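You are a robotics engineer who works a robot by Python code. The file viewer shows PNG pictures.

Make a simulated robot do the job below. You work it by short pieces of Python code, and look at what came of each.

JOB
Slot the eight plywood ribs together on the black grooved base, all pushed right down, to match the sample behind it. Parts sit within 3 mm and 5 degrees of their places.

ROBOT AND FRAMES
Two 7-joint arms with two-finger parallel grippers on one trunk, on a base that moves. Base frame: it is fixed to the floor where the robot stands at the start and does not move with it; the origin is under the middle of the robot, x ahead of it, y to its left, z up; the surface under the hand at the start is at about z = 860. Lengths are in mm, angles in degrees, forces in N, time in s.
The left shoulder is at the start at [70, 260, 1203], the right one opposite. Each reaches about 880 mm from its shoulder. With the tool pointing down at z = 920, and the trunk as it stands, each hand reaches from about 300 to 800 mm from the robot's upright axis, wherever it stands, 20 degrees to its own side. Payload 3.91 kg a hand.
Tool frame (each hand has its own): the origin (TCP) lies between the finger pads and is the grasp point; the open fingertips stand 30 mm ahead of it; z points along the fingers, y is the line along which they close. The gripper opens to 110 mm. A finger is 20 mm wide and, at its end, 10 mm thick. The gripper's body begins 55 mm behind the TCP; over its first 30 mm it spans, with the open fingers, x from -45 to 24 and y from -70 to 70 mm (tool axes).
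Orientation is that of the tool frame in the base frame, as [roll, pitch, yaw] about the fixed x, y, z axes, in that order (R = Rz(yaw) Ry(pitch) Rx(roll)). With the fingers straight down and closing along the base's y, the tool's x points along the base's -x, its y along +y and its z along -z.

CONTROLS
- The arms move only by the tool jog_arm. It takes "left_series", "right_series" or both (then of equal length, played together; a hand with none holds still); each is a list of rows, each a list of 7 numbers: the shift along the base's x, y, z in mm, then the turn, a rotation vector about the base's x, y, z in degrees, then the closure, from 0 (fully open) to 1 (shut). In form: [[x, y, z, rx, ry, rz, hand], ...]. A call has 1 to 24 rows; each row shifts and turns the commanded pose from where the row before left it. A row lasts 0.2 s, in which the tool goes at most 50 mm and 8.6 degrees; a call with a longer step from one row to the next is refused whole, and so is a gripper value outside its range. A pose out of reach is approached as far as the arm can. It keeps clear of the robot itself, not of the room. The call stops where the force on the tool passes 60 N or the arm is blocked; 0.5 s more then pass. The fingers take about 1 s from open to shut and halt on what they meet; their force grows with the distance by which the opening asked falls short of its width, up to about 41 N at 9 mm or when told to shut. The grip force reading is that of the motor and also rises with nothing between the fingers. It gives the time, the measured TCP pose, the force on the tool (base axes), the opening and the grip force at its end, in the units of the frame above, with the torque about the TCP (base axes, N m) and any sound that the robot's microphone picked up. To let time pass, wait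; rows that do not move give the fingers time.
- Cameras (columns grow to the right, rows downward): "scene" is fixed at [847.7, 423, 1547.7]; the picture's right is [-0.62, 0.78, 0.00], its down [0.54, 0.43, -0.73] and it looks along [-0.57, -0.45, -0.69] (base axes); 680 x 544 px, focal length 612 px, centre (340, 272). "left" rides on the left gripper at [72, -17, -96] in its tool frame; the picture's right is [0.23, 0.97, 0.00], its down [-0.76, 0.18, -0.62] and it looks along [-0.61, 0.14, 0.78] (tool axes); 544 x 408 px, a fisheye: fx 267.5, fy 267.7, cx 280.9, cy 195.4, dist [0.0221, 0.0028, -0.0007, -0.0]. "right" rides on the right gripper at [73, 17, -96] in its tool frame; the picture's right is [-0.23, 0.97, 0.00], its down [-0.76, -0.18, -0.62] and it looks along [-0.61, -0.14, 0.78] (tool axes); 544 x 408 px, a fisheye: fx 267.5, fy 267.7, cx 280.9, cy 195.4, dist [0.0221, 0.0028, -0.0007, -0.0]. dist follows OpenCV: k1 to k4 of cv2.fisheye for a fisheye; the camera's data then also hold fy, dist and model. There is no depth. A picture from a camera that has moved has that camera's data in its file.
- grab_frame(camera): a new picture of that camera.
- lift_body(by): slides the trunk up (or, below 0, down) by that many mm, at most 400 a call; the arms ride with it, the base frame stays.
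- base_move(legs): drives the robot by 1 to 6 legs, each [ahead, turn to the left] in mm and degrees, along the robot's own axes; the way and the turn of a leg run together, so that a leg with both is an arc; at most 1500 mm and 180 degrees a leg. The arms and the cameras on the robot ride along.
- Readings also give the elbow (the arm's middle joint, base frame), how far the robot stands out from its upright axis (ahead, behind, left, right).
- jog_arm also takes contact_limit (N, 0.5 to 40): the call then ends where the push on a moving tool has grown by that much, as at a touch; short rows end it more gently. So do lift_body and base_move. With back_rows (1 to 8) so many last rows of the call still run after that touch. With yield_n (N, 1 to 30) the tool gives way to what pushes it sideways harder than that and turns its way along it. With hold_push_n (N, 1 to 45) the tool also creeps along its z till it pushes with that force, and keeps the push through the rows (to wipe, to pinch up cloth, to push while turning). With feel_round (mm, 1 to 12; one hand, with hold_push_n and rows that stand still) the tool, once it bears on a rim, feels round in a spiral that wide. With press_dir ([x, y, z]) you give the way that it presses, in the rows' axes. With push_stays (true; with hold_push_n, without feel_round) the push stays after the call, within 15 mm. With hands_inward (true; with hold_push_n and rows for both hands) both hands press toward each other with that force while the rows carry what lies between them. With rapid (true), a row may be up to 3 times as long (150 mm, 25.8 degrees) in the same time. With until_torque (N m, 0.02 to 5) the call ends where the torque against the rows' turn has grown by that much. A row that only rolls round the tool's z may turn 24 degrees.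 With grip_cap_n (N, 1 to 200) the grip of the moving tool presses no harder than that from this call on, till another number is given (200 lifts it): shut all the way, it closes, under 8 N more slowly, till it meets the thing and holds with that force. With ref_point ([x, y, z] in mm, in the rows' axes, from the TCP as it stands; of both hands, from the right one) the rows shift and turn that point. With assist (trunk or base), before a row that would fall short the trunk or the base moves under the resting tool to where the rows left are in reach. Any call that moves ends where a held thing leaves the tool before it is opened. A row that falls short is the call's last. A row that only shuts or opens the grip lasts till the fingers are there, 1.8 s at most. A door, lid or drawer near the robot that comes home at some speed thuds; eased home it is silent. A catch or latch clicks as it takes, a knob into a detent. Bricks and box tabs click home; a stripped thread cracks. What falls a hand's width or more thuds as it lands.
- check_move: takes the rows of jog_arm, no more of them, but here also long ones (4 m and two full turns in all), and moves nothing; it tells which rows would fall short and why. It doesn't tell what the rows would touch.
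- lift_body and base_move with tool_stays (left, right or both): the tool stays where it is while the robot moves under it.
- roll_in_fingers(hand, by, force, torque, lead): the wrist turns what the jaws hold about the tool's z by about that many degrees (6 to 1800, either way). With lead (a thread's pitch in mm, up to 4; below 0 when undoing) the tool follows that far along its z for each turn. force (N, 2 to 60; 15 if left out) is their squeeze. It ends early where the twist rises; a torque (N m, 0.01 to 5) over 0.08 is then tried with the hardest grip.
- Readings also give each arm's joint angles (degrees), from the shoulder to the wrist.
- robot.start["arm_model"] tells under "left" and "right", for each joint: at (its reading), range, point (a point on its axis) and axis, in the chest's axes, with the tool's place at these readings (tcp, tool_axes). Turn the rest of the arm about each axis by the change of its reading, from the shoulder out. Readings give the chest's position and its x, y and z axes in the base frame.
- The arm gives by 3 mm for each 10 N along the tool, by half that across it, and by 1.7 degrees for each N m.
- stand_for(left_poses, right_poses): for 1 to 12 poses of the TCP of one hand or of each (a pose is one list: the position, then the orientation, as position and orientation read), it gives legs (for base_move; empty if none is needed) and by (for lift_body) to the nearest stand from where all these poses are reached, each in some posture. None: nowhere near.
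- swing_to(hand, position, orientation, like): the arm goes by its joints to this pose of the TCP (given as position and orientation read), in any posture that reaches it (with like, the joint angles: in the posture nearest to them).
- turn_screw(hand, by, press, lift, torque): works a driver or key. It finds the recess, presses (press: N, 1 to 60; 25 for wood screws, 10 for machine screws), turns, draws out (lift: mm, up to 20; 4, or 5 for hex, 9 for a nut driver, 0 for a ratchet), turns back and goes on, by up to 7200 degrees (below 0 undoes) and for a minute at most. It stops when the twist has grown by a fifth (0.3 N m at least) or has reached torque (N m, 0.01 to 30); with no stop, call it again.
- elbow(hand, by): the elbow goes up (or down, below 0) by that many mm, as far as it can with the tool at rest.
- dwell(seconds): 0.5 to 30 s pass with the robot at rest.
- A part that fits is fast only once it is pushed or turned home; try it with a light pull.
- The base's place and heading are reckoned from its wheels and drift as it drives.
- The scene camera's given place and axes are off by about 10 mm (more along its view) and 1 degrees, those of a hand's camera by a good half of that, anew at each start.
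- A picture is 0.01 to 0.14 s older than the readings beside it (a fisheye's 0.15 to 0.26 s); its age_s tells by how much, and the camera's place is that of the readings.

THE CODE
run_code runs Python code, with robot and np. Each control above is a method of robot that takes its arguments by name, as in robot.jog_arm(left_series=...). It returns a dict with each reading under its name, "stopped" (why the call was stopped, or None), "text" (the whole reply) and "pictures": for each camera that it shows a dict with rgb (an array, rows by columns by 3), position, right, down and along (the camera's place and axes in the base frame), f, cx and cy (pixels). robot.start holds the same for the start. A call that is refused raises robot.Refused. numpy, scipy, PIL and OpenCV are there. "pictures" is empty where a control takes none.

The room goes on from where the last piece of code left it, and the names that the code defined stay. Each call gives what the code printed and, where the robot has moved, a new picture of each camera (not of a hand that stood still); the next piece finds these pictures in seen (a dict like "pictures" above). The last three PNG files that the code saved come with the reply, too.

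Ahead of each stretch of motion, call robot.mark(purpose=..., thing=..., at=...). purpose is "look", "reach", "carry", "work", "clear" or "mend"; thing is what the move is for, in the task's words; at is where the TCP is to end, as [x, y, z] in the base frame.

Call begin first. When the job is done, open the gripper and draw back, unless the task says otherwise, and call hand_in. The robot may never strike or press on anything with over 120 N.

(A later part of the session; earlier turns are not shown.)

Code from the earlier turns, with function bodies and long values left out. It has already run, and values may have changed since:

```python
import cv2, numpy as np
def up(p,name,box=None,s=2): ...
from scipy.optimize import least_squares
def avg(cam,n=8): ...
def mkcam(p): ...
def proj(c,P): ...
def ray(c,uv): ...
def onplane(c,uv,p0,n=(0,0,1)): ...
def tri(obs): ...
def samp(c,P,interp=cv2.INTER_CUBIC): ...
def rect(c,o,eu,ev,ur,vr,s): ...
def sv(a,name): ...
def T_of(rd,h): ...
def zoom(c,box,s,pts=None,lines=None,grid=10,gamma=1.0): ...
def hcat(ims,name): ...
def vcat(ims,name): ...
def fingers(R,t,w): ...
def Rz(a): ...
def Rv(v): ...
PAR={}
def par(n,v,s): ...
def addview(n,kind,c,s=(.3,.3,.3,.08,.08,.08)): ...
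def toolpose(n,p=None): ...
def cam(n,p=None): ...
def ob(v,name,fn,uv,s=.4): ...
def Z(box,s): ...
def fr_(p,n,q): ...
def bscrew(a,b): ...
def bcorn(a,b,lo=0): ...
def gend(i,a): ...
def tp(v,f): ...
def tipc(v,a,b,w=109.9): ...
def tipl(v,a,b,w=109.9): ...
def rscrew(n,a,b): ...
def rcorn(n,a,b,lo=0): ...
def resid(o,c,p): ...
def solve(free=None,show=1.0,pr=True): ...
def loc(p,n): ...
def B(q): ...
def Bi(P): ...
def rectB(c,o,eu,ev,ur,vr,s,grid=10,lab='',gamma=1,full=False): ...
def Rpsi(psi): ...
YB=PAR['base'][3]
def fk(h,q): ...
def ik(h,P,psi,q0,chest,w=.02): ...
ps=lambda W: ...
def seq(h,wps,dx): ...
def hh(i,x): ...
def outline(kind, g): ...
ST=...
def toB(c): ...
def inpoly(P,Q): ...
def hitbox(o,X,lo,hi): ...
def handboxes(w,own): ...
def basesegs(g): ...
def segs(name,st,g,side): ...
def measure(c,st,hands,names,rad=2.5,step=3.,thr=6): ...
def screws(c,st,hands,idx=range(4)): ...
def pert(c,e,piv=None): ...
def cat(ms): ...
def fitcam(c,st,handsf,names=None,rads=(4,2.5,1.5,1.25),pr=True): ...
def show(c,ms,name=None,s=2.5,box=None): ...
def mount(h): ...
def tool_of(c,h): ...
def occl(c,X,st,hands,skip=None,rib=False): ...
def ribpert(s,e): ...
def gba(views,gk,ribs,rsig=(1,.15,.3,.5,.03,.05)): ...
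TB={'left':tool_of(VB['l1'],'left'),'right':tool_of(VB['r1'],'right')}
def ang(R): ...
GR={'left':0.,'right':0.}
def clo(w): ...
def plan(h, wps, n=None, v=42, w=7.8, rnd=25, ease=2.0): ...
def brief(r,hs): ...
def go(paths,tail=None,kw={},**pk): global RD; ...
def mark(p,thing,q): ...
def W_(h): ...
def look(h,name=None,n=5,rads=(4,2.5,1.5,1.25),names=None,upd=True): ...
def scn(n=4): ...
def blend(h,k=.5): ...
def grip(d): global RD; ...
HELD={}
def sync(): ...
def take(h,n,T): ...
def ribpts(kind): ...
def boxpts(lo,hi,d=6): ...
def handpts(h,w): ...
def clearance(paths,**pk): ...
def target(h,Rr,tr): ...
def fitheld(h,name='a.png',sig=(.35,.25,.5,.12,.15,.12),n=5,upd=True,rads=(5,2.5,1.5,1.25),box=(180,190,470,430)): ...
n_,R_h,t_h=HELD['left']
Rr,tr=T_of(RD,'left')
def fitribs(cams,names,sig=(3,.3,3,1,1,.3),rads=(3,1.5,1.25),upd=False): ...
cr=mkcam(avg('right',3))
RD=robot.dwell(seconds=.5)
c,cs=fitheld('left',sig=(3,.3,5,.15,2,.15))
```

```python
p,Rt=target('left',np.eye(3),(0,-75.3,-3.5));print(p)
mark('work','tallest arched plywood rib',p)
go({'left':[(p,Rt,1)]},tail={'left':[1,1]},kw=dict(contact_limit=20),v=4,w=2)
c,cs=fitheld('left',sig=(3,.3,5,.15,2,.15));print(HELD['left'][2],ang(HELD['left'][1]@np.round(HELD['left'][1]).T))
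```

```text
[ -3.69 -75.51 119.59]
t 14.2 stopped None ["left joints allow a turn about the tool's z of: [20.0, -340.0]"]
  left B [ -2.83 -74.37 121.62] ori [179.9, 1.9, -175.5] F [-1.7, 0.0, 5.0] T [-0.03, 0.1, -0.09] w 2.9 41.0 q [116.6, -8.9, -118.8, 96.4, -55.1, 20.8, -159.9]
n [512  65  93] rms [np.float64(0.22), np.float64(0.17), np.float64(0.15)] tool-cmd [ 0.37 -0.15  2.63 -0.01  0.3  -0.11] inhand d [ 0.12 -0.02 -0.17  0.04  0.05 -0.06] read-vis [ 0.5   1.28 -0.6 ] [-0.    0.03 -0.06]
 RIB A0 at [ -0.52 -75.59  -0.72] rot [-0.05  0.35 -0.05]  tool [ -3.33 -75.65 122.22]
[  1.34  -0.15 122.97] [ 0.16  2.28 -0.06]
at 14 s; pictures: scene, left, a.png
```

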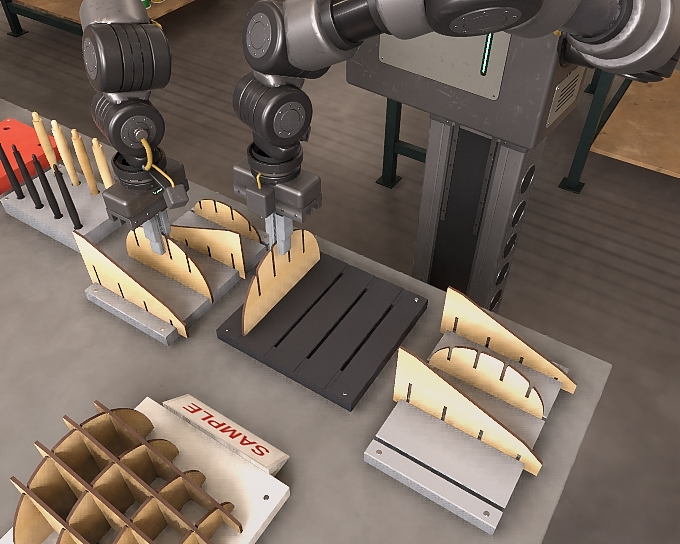

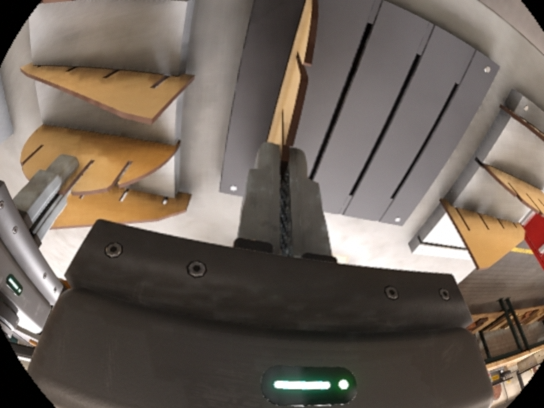

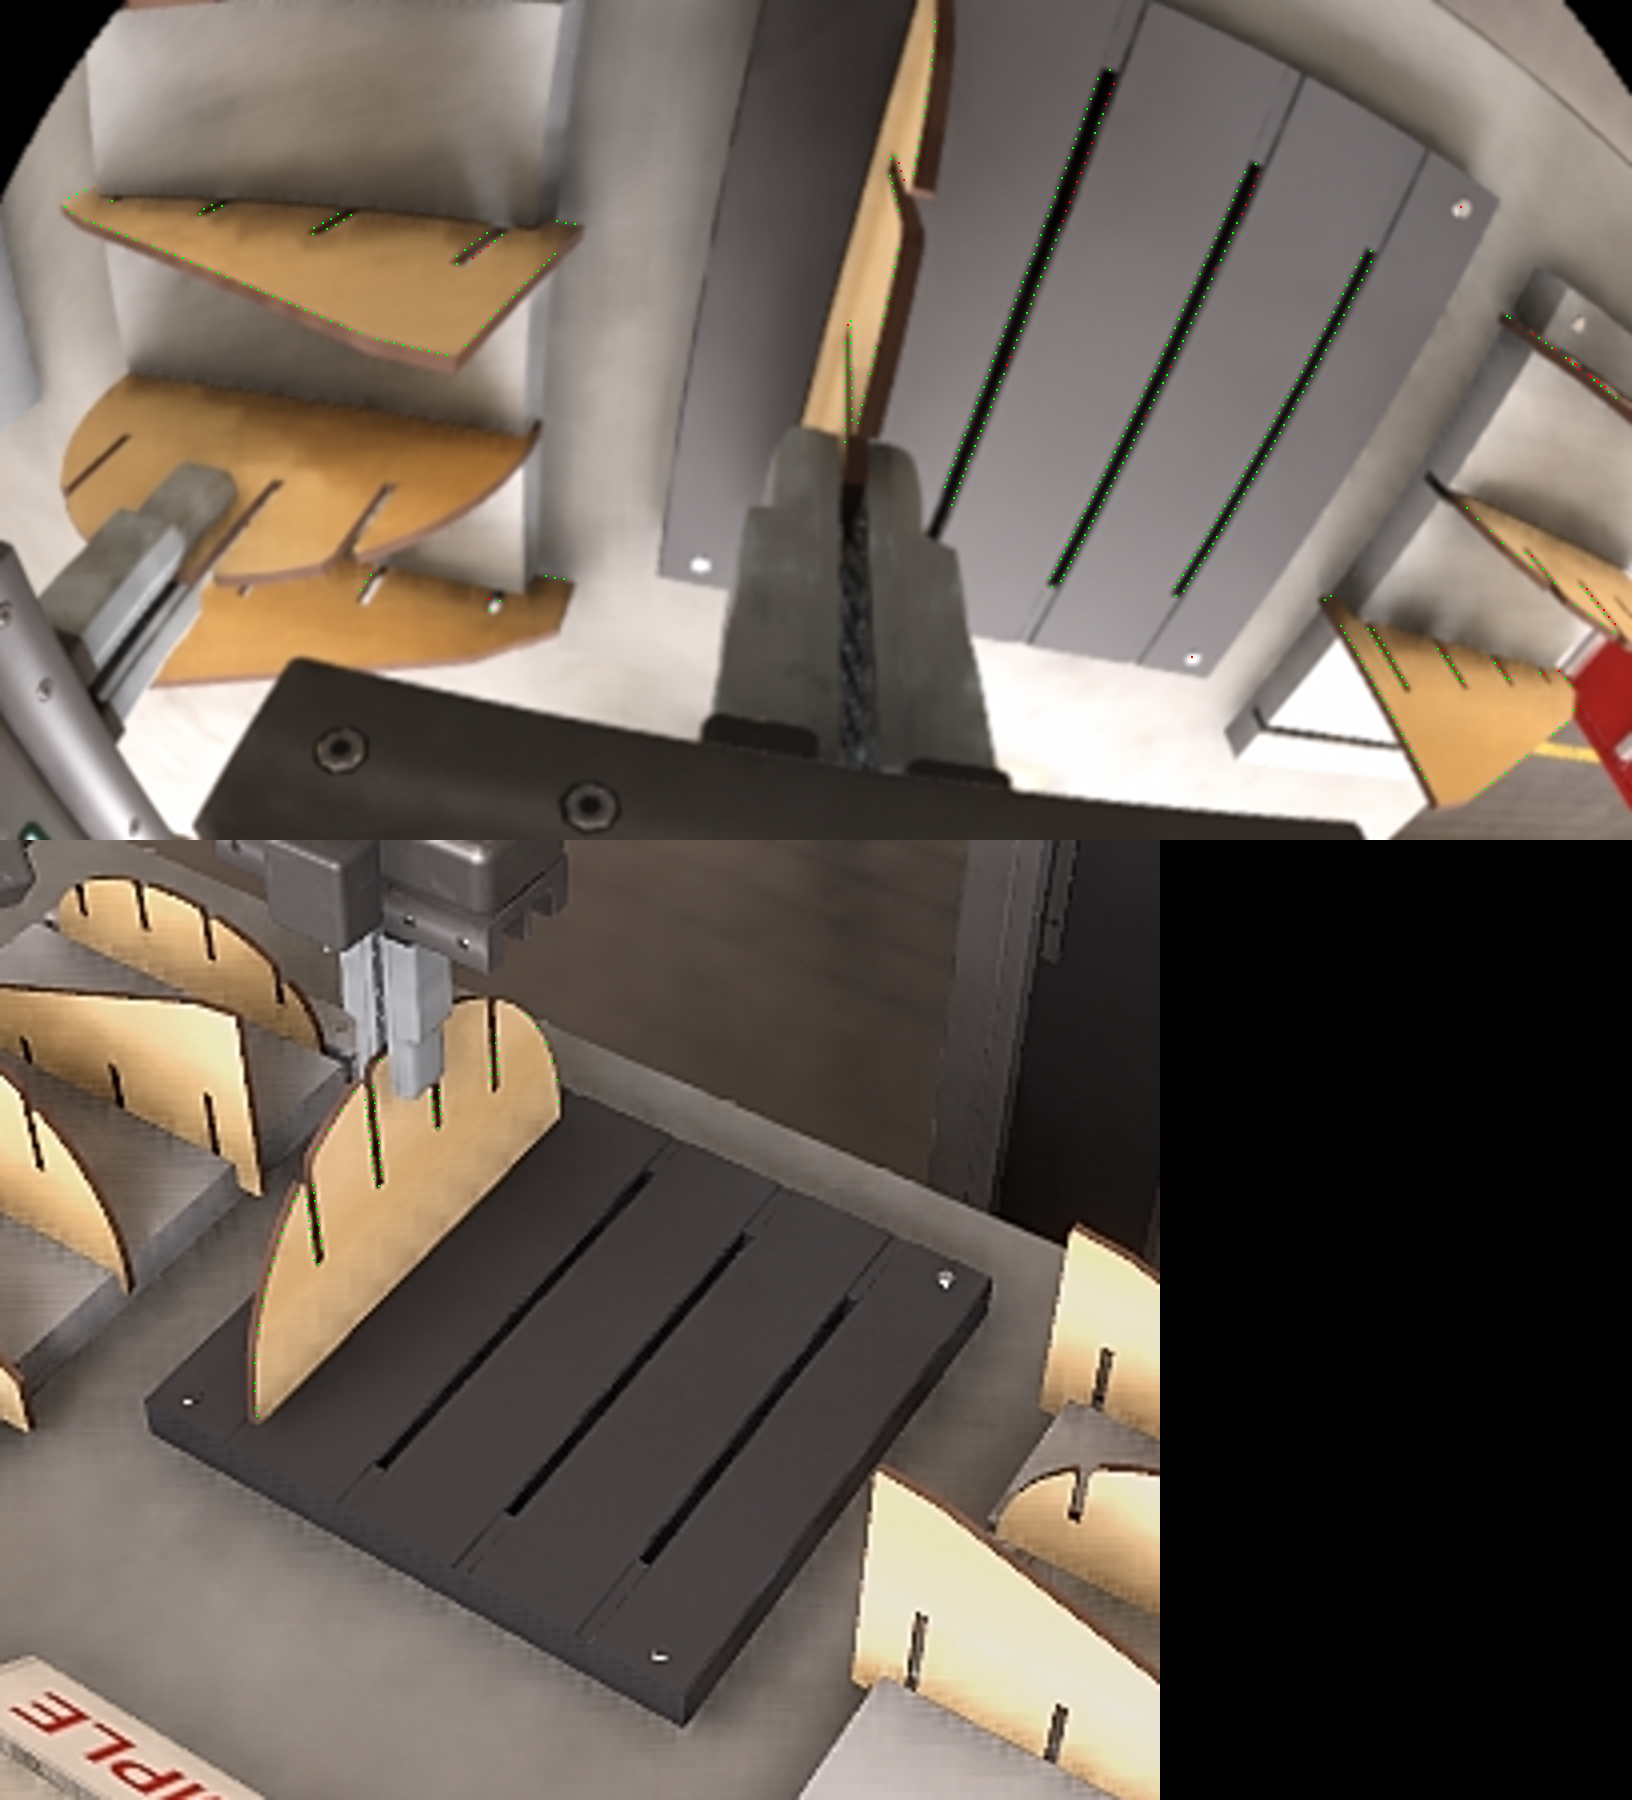

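```python
R_,t_=TB['left'];mark('work','tallest arched plywood rib',t_)
go({'left':[(t_+[0,0,-4],R_,1)]},tail={'left':[1,1]},kw=dict(contact_limit=20),v=4,w=2,ease=1)
c,cs=fitheld('left',None,sig=(3,.3,5,.15,2,.15));print(HELD['left'][2],ang(HELD['left'][1]@np.round(HELD['left'][1]).T))
```

```text
t 15.4 stopped None ["left joints allow a turn about the tool's z of: [20.0, -340.0]"]
  left B [ -4.89 -75.01 121.72] ori [179.8, 1.9, -175.6] F [-3.5, 1.1, 12.7] T [0.12, 0.22, -0.1] w 2.9 40.8 q [116.5, -9.1, -118.9, 96.0, -55.3, 21.1, -160.1]
n [514  65  92] rms [np.float64(0.25), np.float64(0.14), np.float64(0.17)] tool-cmd [ 0.03 -0.36  3.99  0.08 -0.01 -0.01] inhand d [-0.14  0.01 -0.14  0.01  0.11 -0.02] read-vis [-1.59  1.   -0.49] [ 0.02  0.04 -0.15]
 RIB A0 at [ -0.57 -75.79  -0.59] rot [ 0.01  0.45 -0.05]  tool [ -3.3  -76.01 122.21]
[  1.43  -0.16 122.82] [ 0.17  2.39 -0.08]
at 15 s; pictures: scene
```

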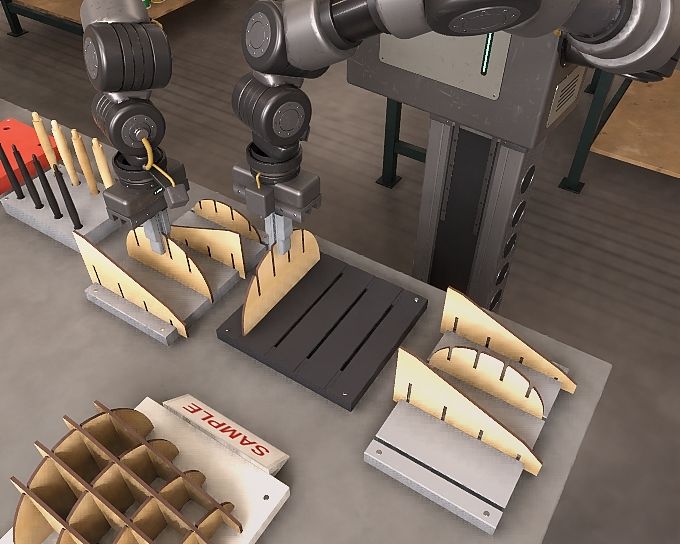

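```python
def go(paths,tail=0,head=None,kw={},chk=None,**pk):
    global RD
    g0=dict(GR)
    if head: GR.update(head)
    if chk is not None:
        cl=clearance(paths,**pk)
        if cl[chk[1]:].min()<chk[0]: GR.update(g0);raise Exception('clearance')
    n=max(plan(h,w,**pk) for h,w in paths.items());rows={h:plan(h,w,n,**pk) for h,w in paths.items()}
    for h in rows:
        rows[h]+=[[0,0,0,0,0,0,rows[h][-1][6]]]*tail
        if head: rows[h]=[[0,0,0,0,0,0,float(GR[h])]]+rows[h]
    N=len(list(rows.values())[0])
    if N>24: GR.update(g0);raise Exception(f'{N} rows')
    ck=robot.check_move(**{h+'_series':r for h,r in rows.items()})['text']
    if 'every row is in reach' not in ck: GR.update(g0);raise Exception(ck)
    RD=robot.jog_arm(**{h+'_series':r for h,r in rows.items()},**kw)
    for h,w in paths.items(): TB[h]=(w[-1][1],np.array(w[-1][0],float));GR[h]=rows[h][-1][6]
    print('rows',N);brief(RD,paths);sync();return RD
def drop(h):
    n=HELD.pop(h)[0];ST[n]['where']='base'
drop('left');R_,t_=TB['left'];TB['left']=(R_,t_+[-.4,.4,-6.6])
mark('clear','tallest arched plywood rib',(-5,250,116))
go({'left':[((-4,-75.5,172),Rpsi(0),clo(24)),((-5,215,150),Rpsi(90),clo(24)),((-5,250,116),Rpsi(90),clo(24))],'right':[(TB['right'][1]+[0,0,20],TB['right'][0],1)]},head={'left':clo(24)},tail=1,chk=(9,0))
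c,cs=fitheld('right',sig=(3,.3,5,.15,2,.15),box=(60,160,330,370));print(HELD['right'][2],ang(HELD['right'][1]@np.round(HELD['right'][1]).T))
_=fitribs([cs],['A0'],sig=(.5,.3,.5,1,.3,.1),upd=True)
_=look('left')
```

```text
clear L/R/hh
 [[11 11 22 30 42 63 86 99 85 65 53 52 55 45 24 18]
 [46 46 46 46 46 46 46 46 46 46 46 46 46 46 46 46]
 [32 31 26 31 56 81 99 99 99 99 99 99 99 99 99 99]]
rows 18
t 20.8 stopped None ["left joints allow a turn about the tool's z of: [70.0, -260.0]", "right joints allow a turn about the tool's z of: [290.0, -60.0]"]
  left B [ -4.61 250.05 115.12] ori [179.8, 0.2, -85.5] F [0.4, 0.2, -0.6] T [0.01, -0.01, 0.01] w 23.7 0.0 q [118.4, 40.4, -124.6, 124.4, -65.8, 9.4, -95.8]
  right B [  62.93 -249.31  107.72] ori [179.9, 0.0, 94.6] F [0.1, 0.0, -0.7] T [-0.02, -0.01, -0.02] w 3.1 41.1 q [109.0, 23.3, -117.6, 96.3, -68.4, 15.2, -113.2]
n [291  62 113] rms [np.float64(0.17), np.float64(0.22), np.float64(0.2)] tool-cmd [ 0.39  0.73  0.63 -0.01  0.03  0.02] inhand d [ 0.6  -0.15 -0.66  0.    0.08 -0.22] read-vis [-2.09 -0.62  0.75] [-0.13 -0.08 -0.06]
 RIB A1 at [  64.91 -248.96   21.32] rot [ 0.07 -0.02  0.21]  tool [  65.02 -248.69  106.97]
[-0.45 -0.15 85.65] [ 0.   -0.05 -0.22]
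A0 n [120] rms 0.17 at [ -0.63 -75.75  -0.63] rot [-0.45  0.37 -0.05]
fit n 220 rms 0.16 dt [2.64 0.75 0.13] dr [0.02 0.41 0.  ]
left vis [ -3.06 250.78 116.3 ] [0.02 0.41 0.  ] | read-vis [-1.55 -0.73 -1.17] [ 0.18 -0.21 -0.18] | vis-cmd [1.94 0.78 0.3 ] [0.02 0.41 0.  ]
at 21 s; pictures: scene, right, left, a.png
```

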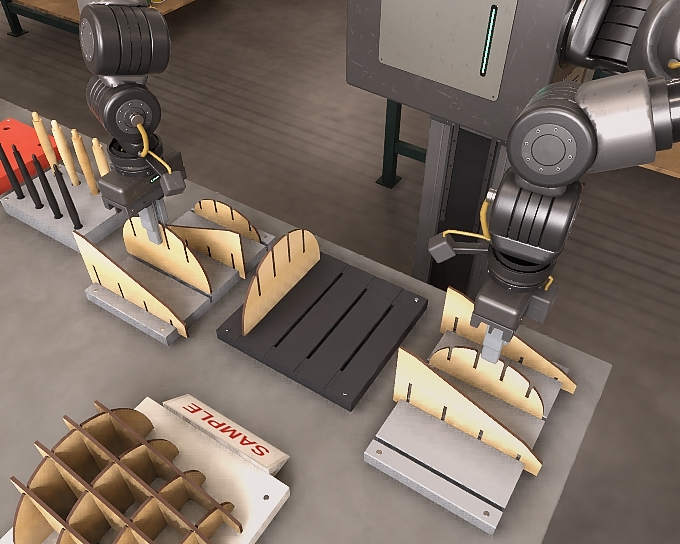

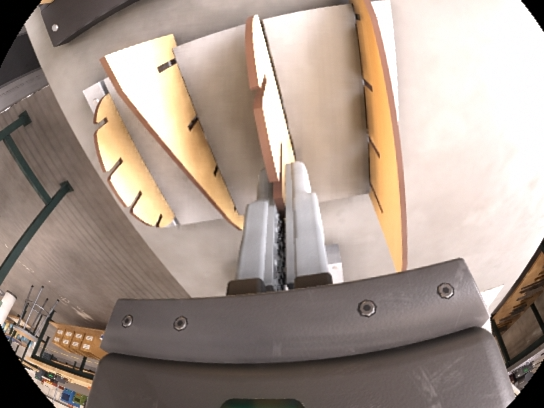

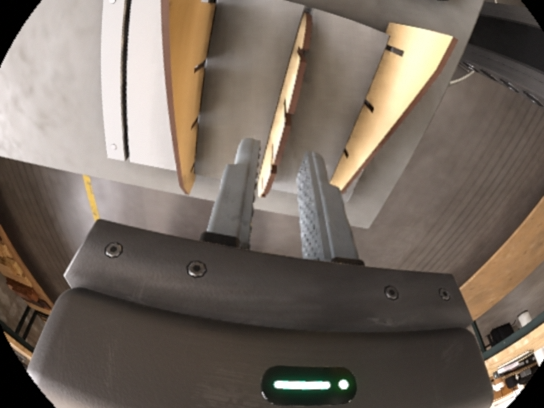

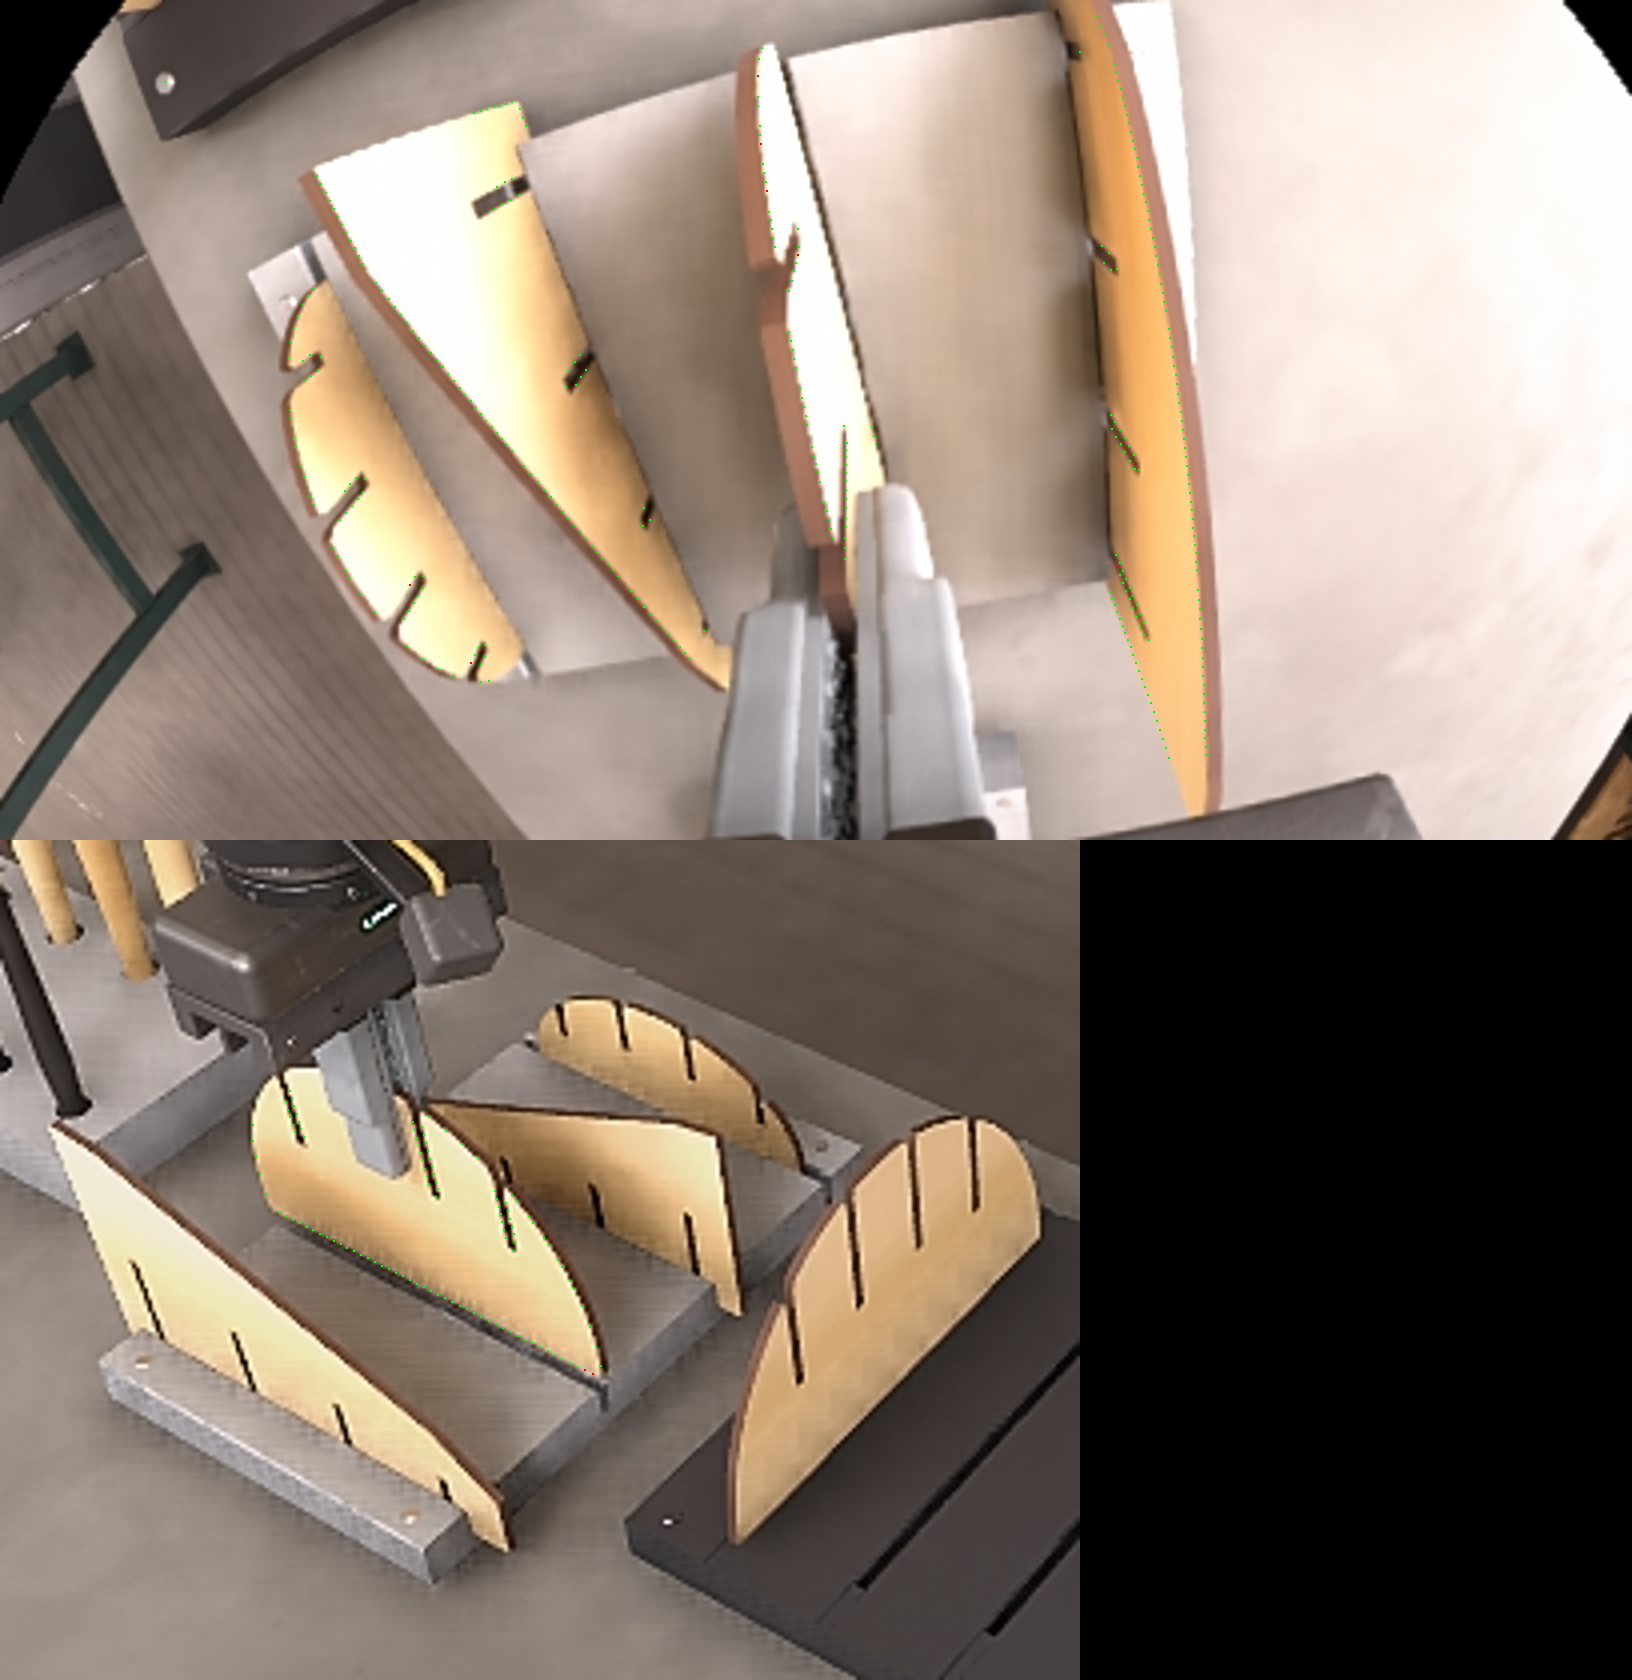

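```python
p,Rt=target('right',np.eye(3),(0,-25,33));blend('left')
mark('carry','second arched plywood rib',p)
go({'right':[(TB['right'][1]+[0,0,125],TB['right'][0],1),((p[0],p[1],240),Rt,1),(p,Rt,1)],'left':[((-5,250.1,67),Rpsi(90),clo(18))]},tail=2,chk=(6,0),v=46,w=8.2,rnd=35)
c,cs=fitheld('right',sig=(2,.3,3,.15,1,.15));print(HELD['right'][2],ang(HELD['right'][1]@np.round(HELD['right'][1]).T))
cl_,_=look('left')
```

```text
clear L/R/hh
 [[18 17 16 14 13 11 10  9  9  9  9  9  9  9  9  9  9  8  8]
 [47 47 47 53 66 68 62 59 56 50 42 34 29 31 40 45 43 34 32]
 [99 99 99 99 99 99 99 99 99 99 99 99 99 99 99 99 97 96 96]]
rows 21
t 25.1 stopped None ["left joints allow a turn about the tool's z of: [70.0, -270.0]", "right joints allow a turn about the tool's z of: [170.0, -190.0]"]
  right B [ -1.64 -26.71 118.52] ori [180.0, 0.0, 4.6] F [0.4, -0.9, -0.6] T [-0.03, 0.01, 0.01] w 3.1 40.8 q [110.5, -3.3, -110.6, 97.5, -65.8, 17.6, 6.0]
  left B [ -5.77 248.04  64.02] ori [179.8, 0.3, -85.3] F [-0.1, 0.2, 0.2] T [0.01, 0.0, 0.0] w 17.9 0.0 q [111.2, 39.5, -126.1, 123.0, -63.1, 2.1, -96.3]
n [574 117 107] rms [np.float64(0.24), np.float64(0.08), np.float64(0.09)] tool-cmd [-1.46 -1.42  1.34 -0.13  0.1   0.2 ] inhand d [-0.08  0.03  0.97  0.03  0.15 -0.02] read-vis [-0.56 -0.14 -1.47] [ 0.13 -0.05 -0.05]
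 RIB A1 at [ -1.47 -26.61  33.37] rot [-0.1  -0.05  0.21]  tool [ -1.09 -26.57 119.99]
[-0.3  -0.16 86.62] [ 0.03  0.1  -0.24]
fit n 296 rms 0.18 dt [-0.29 -1.49 -0.43] dr [ 0.26 -0.07  0.24]
left vis [ -5.49 248.97  66.88] [ 0.26 -0.07  0.24] | read-vis [-0.28 -0.93 -2.86] [ 0.04  0.27 -0.21] | vis-cmd [-0.49 -1.13 -0.12] [ 0.26 -0.07  0.24]
at 25 s; pictures: scene, right, left, a.png
```

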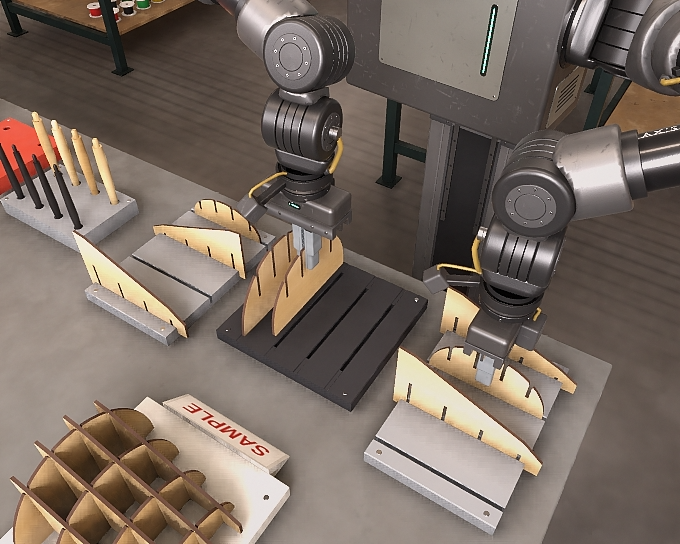

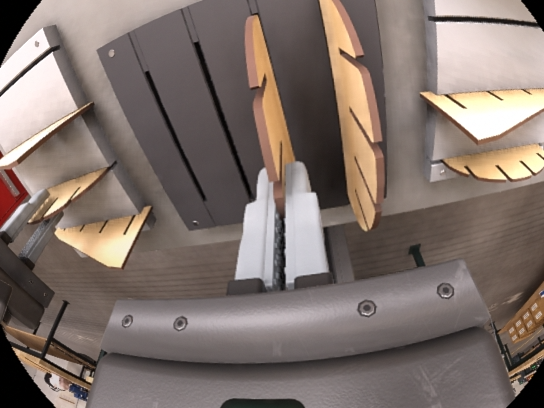

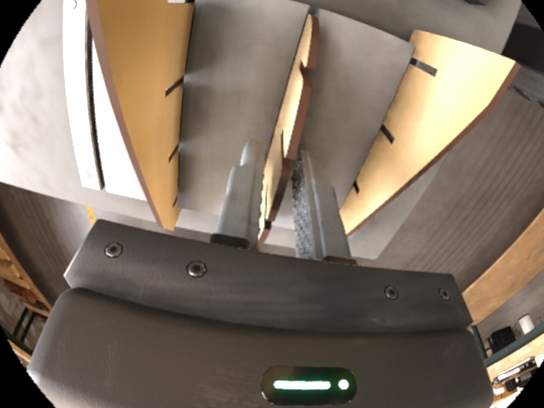

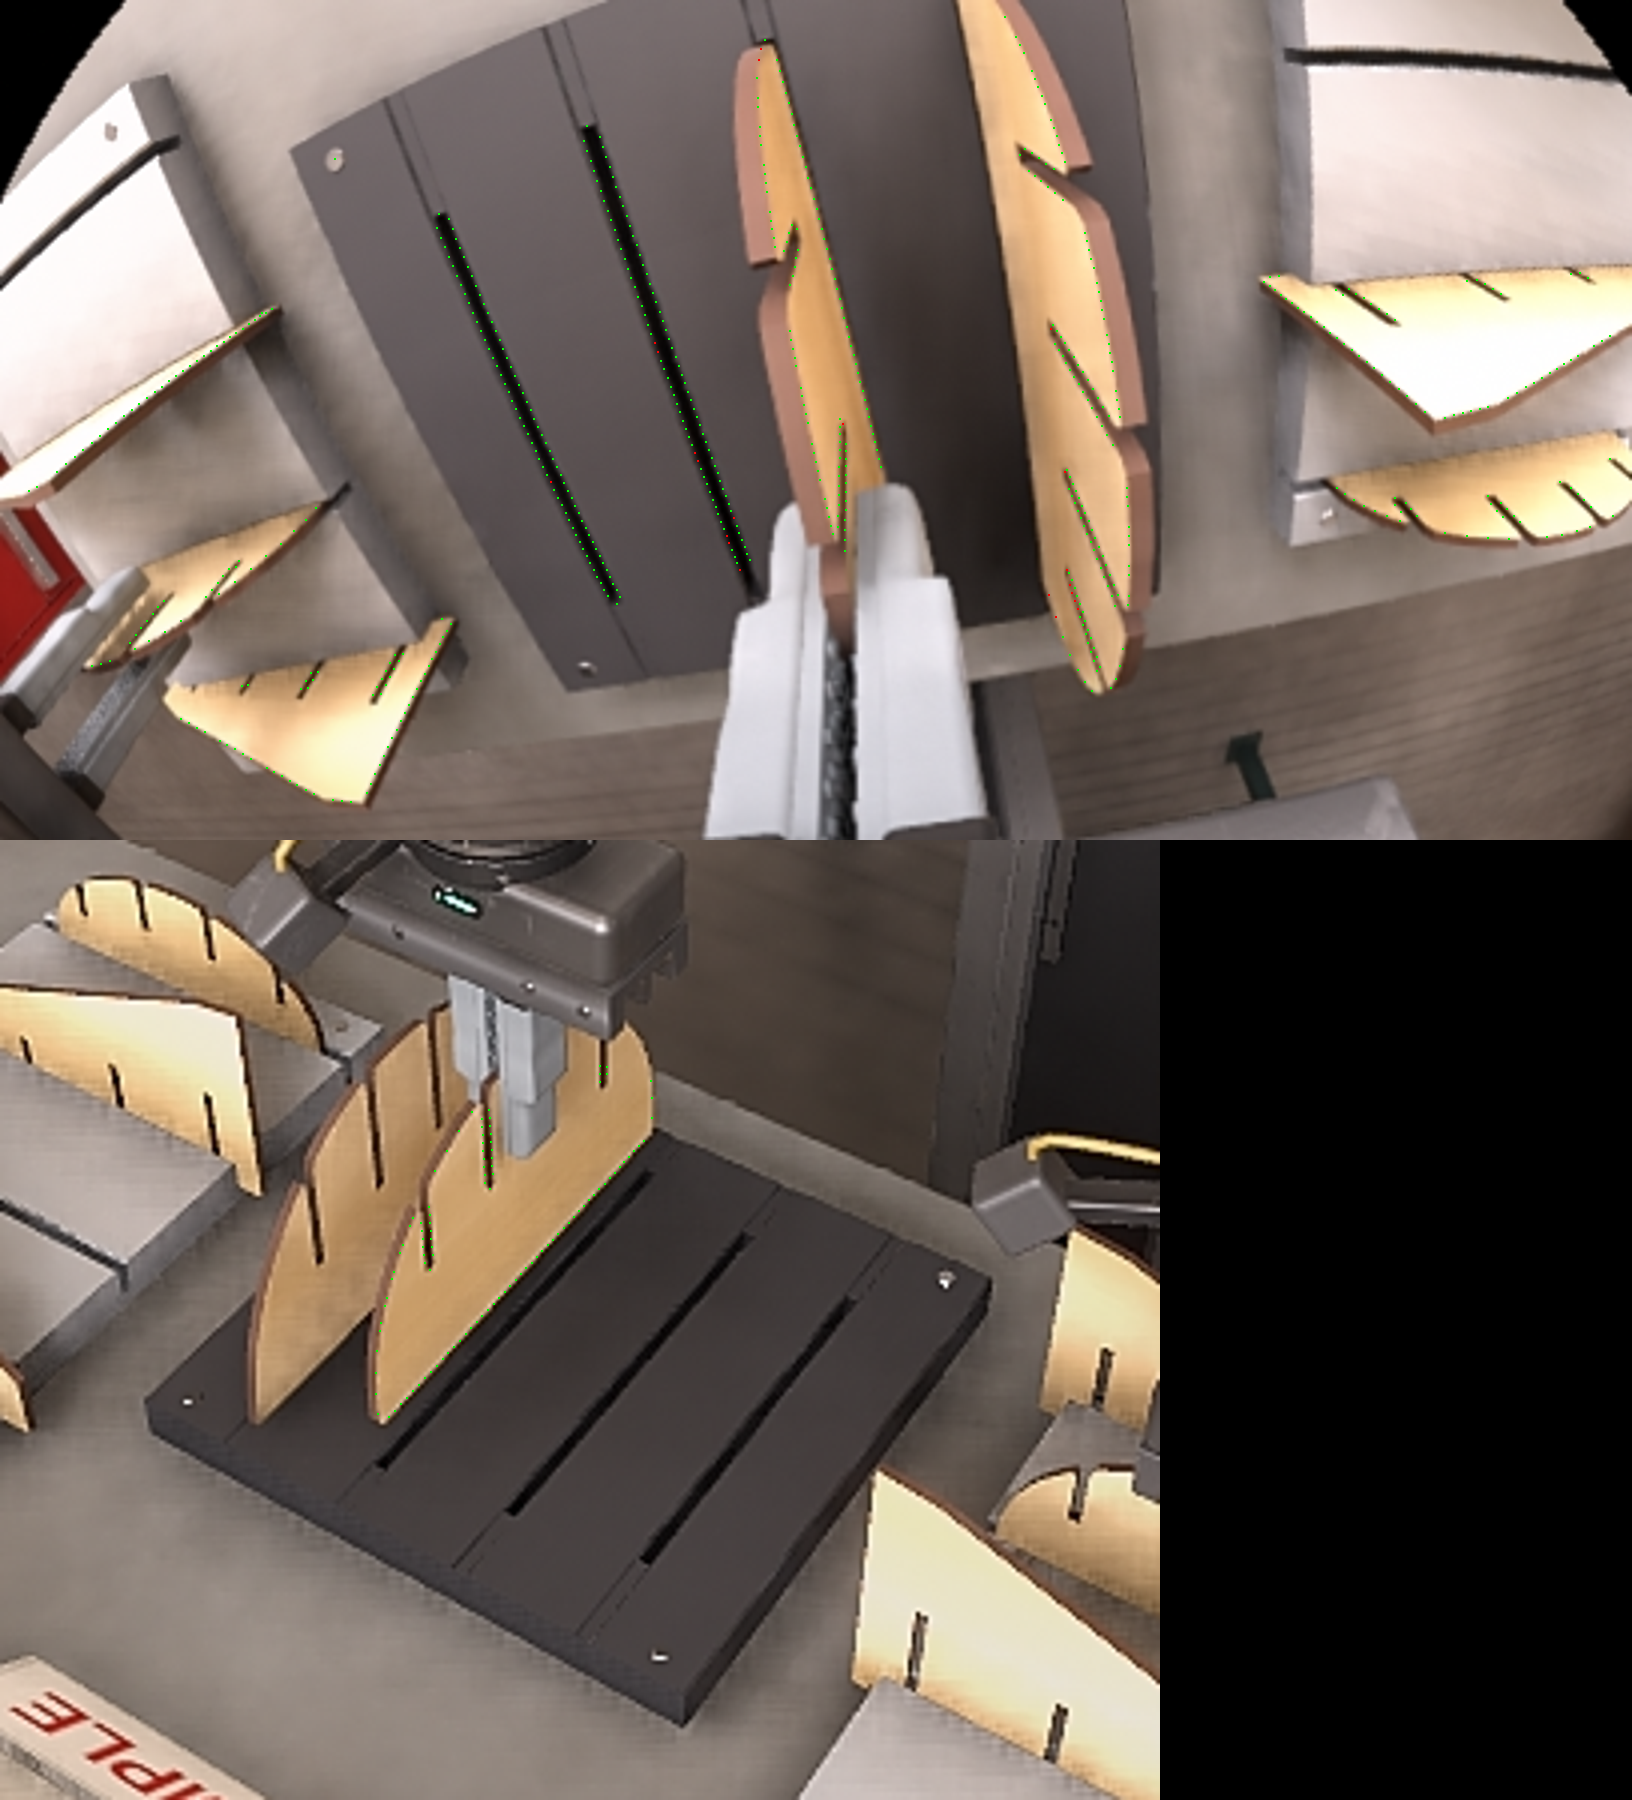

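```python
TL=TB['left'];p,Rt=target('right',np.eye(3),(-.3,-25.3,16.5))
mark('carry','second arched plywood rib',p)
go({'right':[(p,Rt,1)],'left':[(TL[1]+[.4,0,0],TL[0],1)]},tail=2,v=8)
take('left','A2',TL)
c,cs=fitheld('right')
```

```text
rows 7
t 26.5 stopped None ["left joints allow a turn about the tool's z of: [70.0, -270.0]", "right joints allow a turn about the tool's z of: [170.0, -190.0]"]
  right B [ -1.27 -23.33 102.62] ori [179.9, 0.0, 4.1] F [0.3, -0.3, -0.6] T [0.01, -0.02, 0.0] w 3.1 41.3 q [108.5, -4.1, -111.7, 96.3, -65.3, 15.9, 6.0]
  left B [ -5.73 249.84  67.42] ori [-179.9, -0.1, -85.3] F [0.0, -0.2, 0.5] T [0.01, 0.04, 0.01] w 2.8 41.1 q [111.4, 40.0, -126.0, 123.2, -63.0, 2.1, -96.5]
held A2 [-0.89  0.   66.8 ] [-0.17  0.26  0.24]
n [578 114 105] rms [np.float64(0.21), np.float64(0.12), np.float64(0.1)] tool-cmd [ 0.97  0.93 -0.7  -0.06 -0.07 -0.27] inhand d [-0.14 -0.04  0.28 -0.03 -0.02 -0.01] read-vis [-2.39  1.15  0.2 ] [-0.01 -0.04 -0.06]
 RIB A1 at [  0.6  -24.47  15.51] rot [-0.09 -0.05 -0.26]  tool [  1.12 -24.48 102.42]
at 27 s; pictures: scene, right, left, a.png
```

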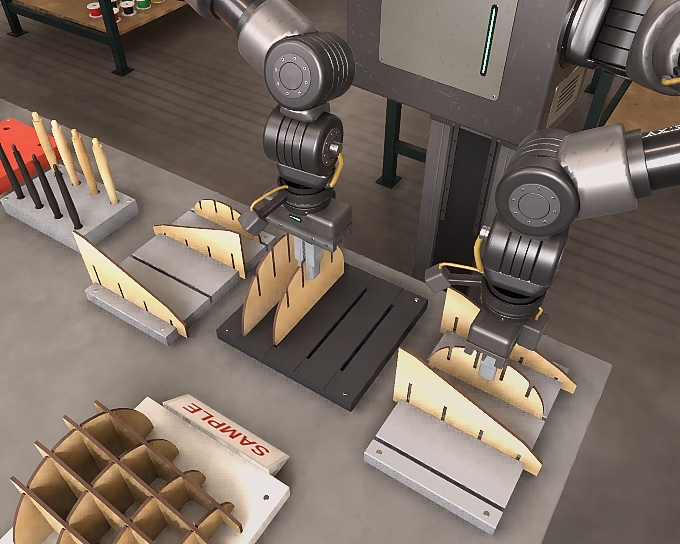

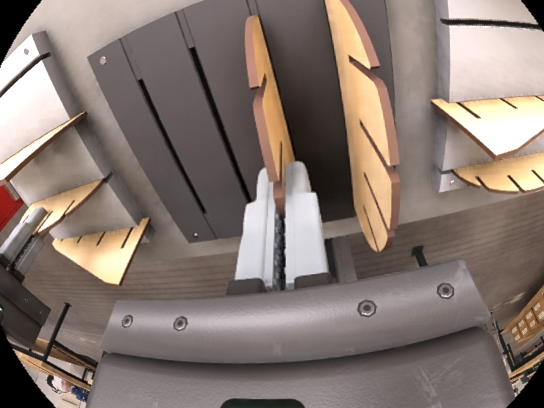

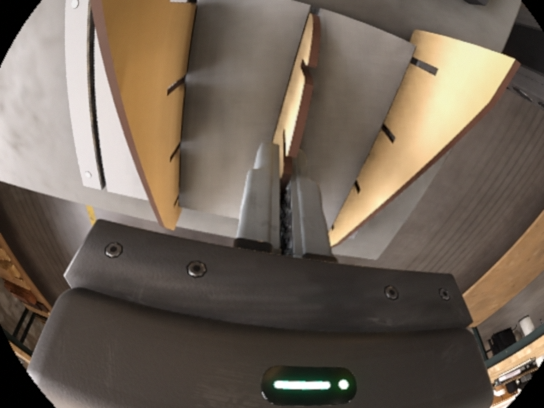

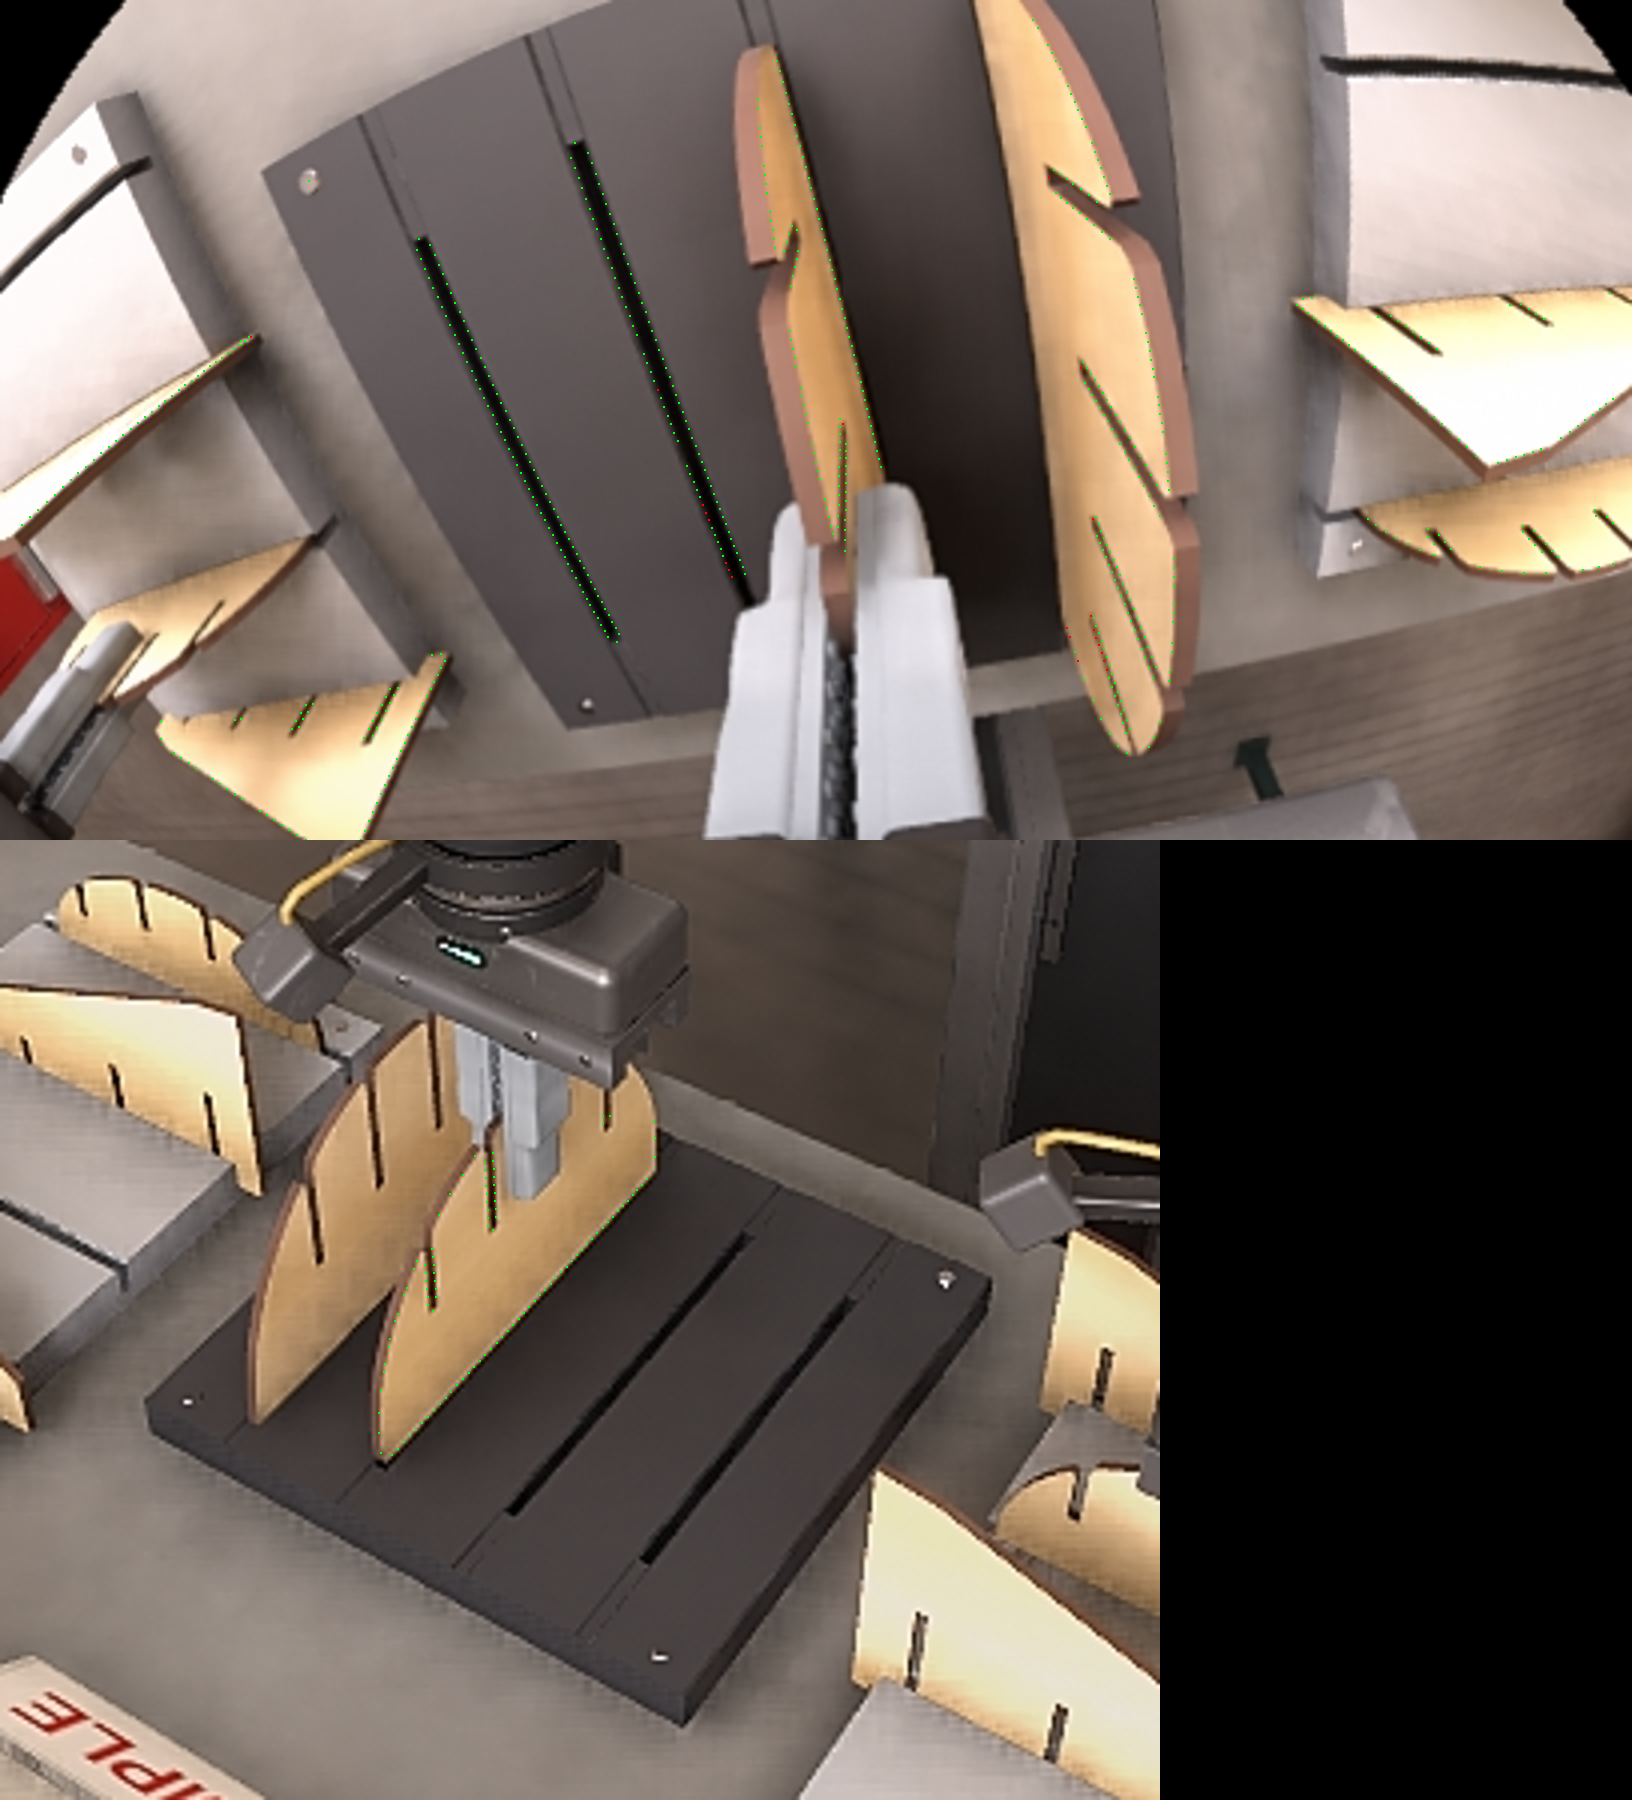

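```python
CM={'right':(Rt,p),'left':TB['left']}
_go=go
def go(paths,gain=.6,**k):
    T0=dict(TB)
    for h in paths:
        g=gain[h] if isinstance(gain,dict) else gain
        R,t=CM[h];TB[h]=(Rv(g*ang(TB[h][0]@R.T))@R,t+g*(TB[h][1]-t))
    try: r=_go(paths,**k)
    except Exception: TB.update(T0);raise
    for h in paths: CM[h]=TB[h]
    return r
p,Rt=target('right',np.eye(3),(-.3,-25.3,14.3))
mark('work','second arched plywood rib',p-[0,0,15])
go({'right':[(p,Rt,1),(p-[0,0,21],Rt,1)]},tail=2,v=4,rnd=.3,kw=dict(contact_limit=18))
c,cs=fitheld('right',rads=(8,5,2.5,1.5,1.25),sig=(1,.3,1.5,.15,.5,.15))
```

```text
rows 10
t 29.1 stopped stopped in row 10 (right hand): the force on the tool changed by as much as was asked; the commanded pose now lies on the row's line, as far along as the tool got ["right joints allow a turn about the tool's z of: [170.0, -190.0]", "stopped in row 10 (right hand): the force on the tool changed by as much as was asked; the commanded pose now lies on the row's line, as far along as the tool got"]
  right B [ -0.72 -25.28  85.92] ori [-179.9, 0.2, 4.3] F [-3.9, -0.9, 2.7] T [0.0, 0.06, 0.01] w 3.1 41.3 q [106.6, -4.1, -112.6, 95.7, -64.7, 14.3, 5.3]
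n [599  64  50] rms [np.float64(0.23), np.float64(0.11), np.float64(0.13)] tool-cmd [ 0.88  0.08  6.21  0.07  0.08 -0.08] inhand d [-0.07 -0.01  0.04  0.02  0.01 -0.02] read-vis [-1.9   0.09 -0.49] [ 0.03  0.03 -0.05]
 RIB A1 at [  0.4  -25.07  -0.53] rot [ 0.09  0.07 -0.06]  tool [  1.17 -25.37  86.41]
at 29 s; pictures: scene, right, a.png
```

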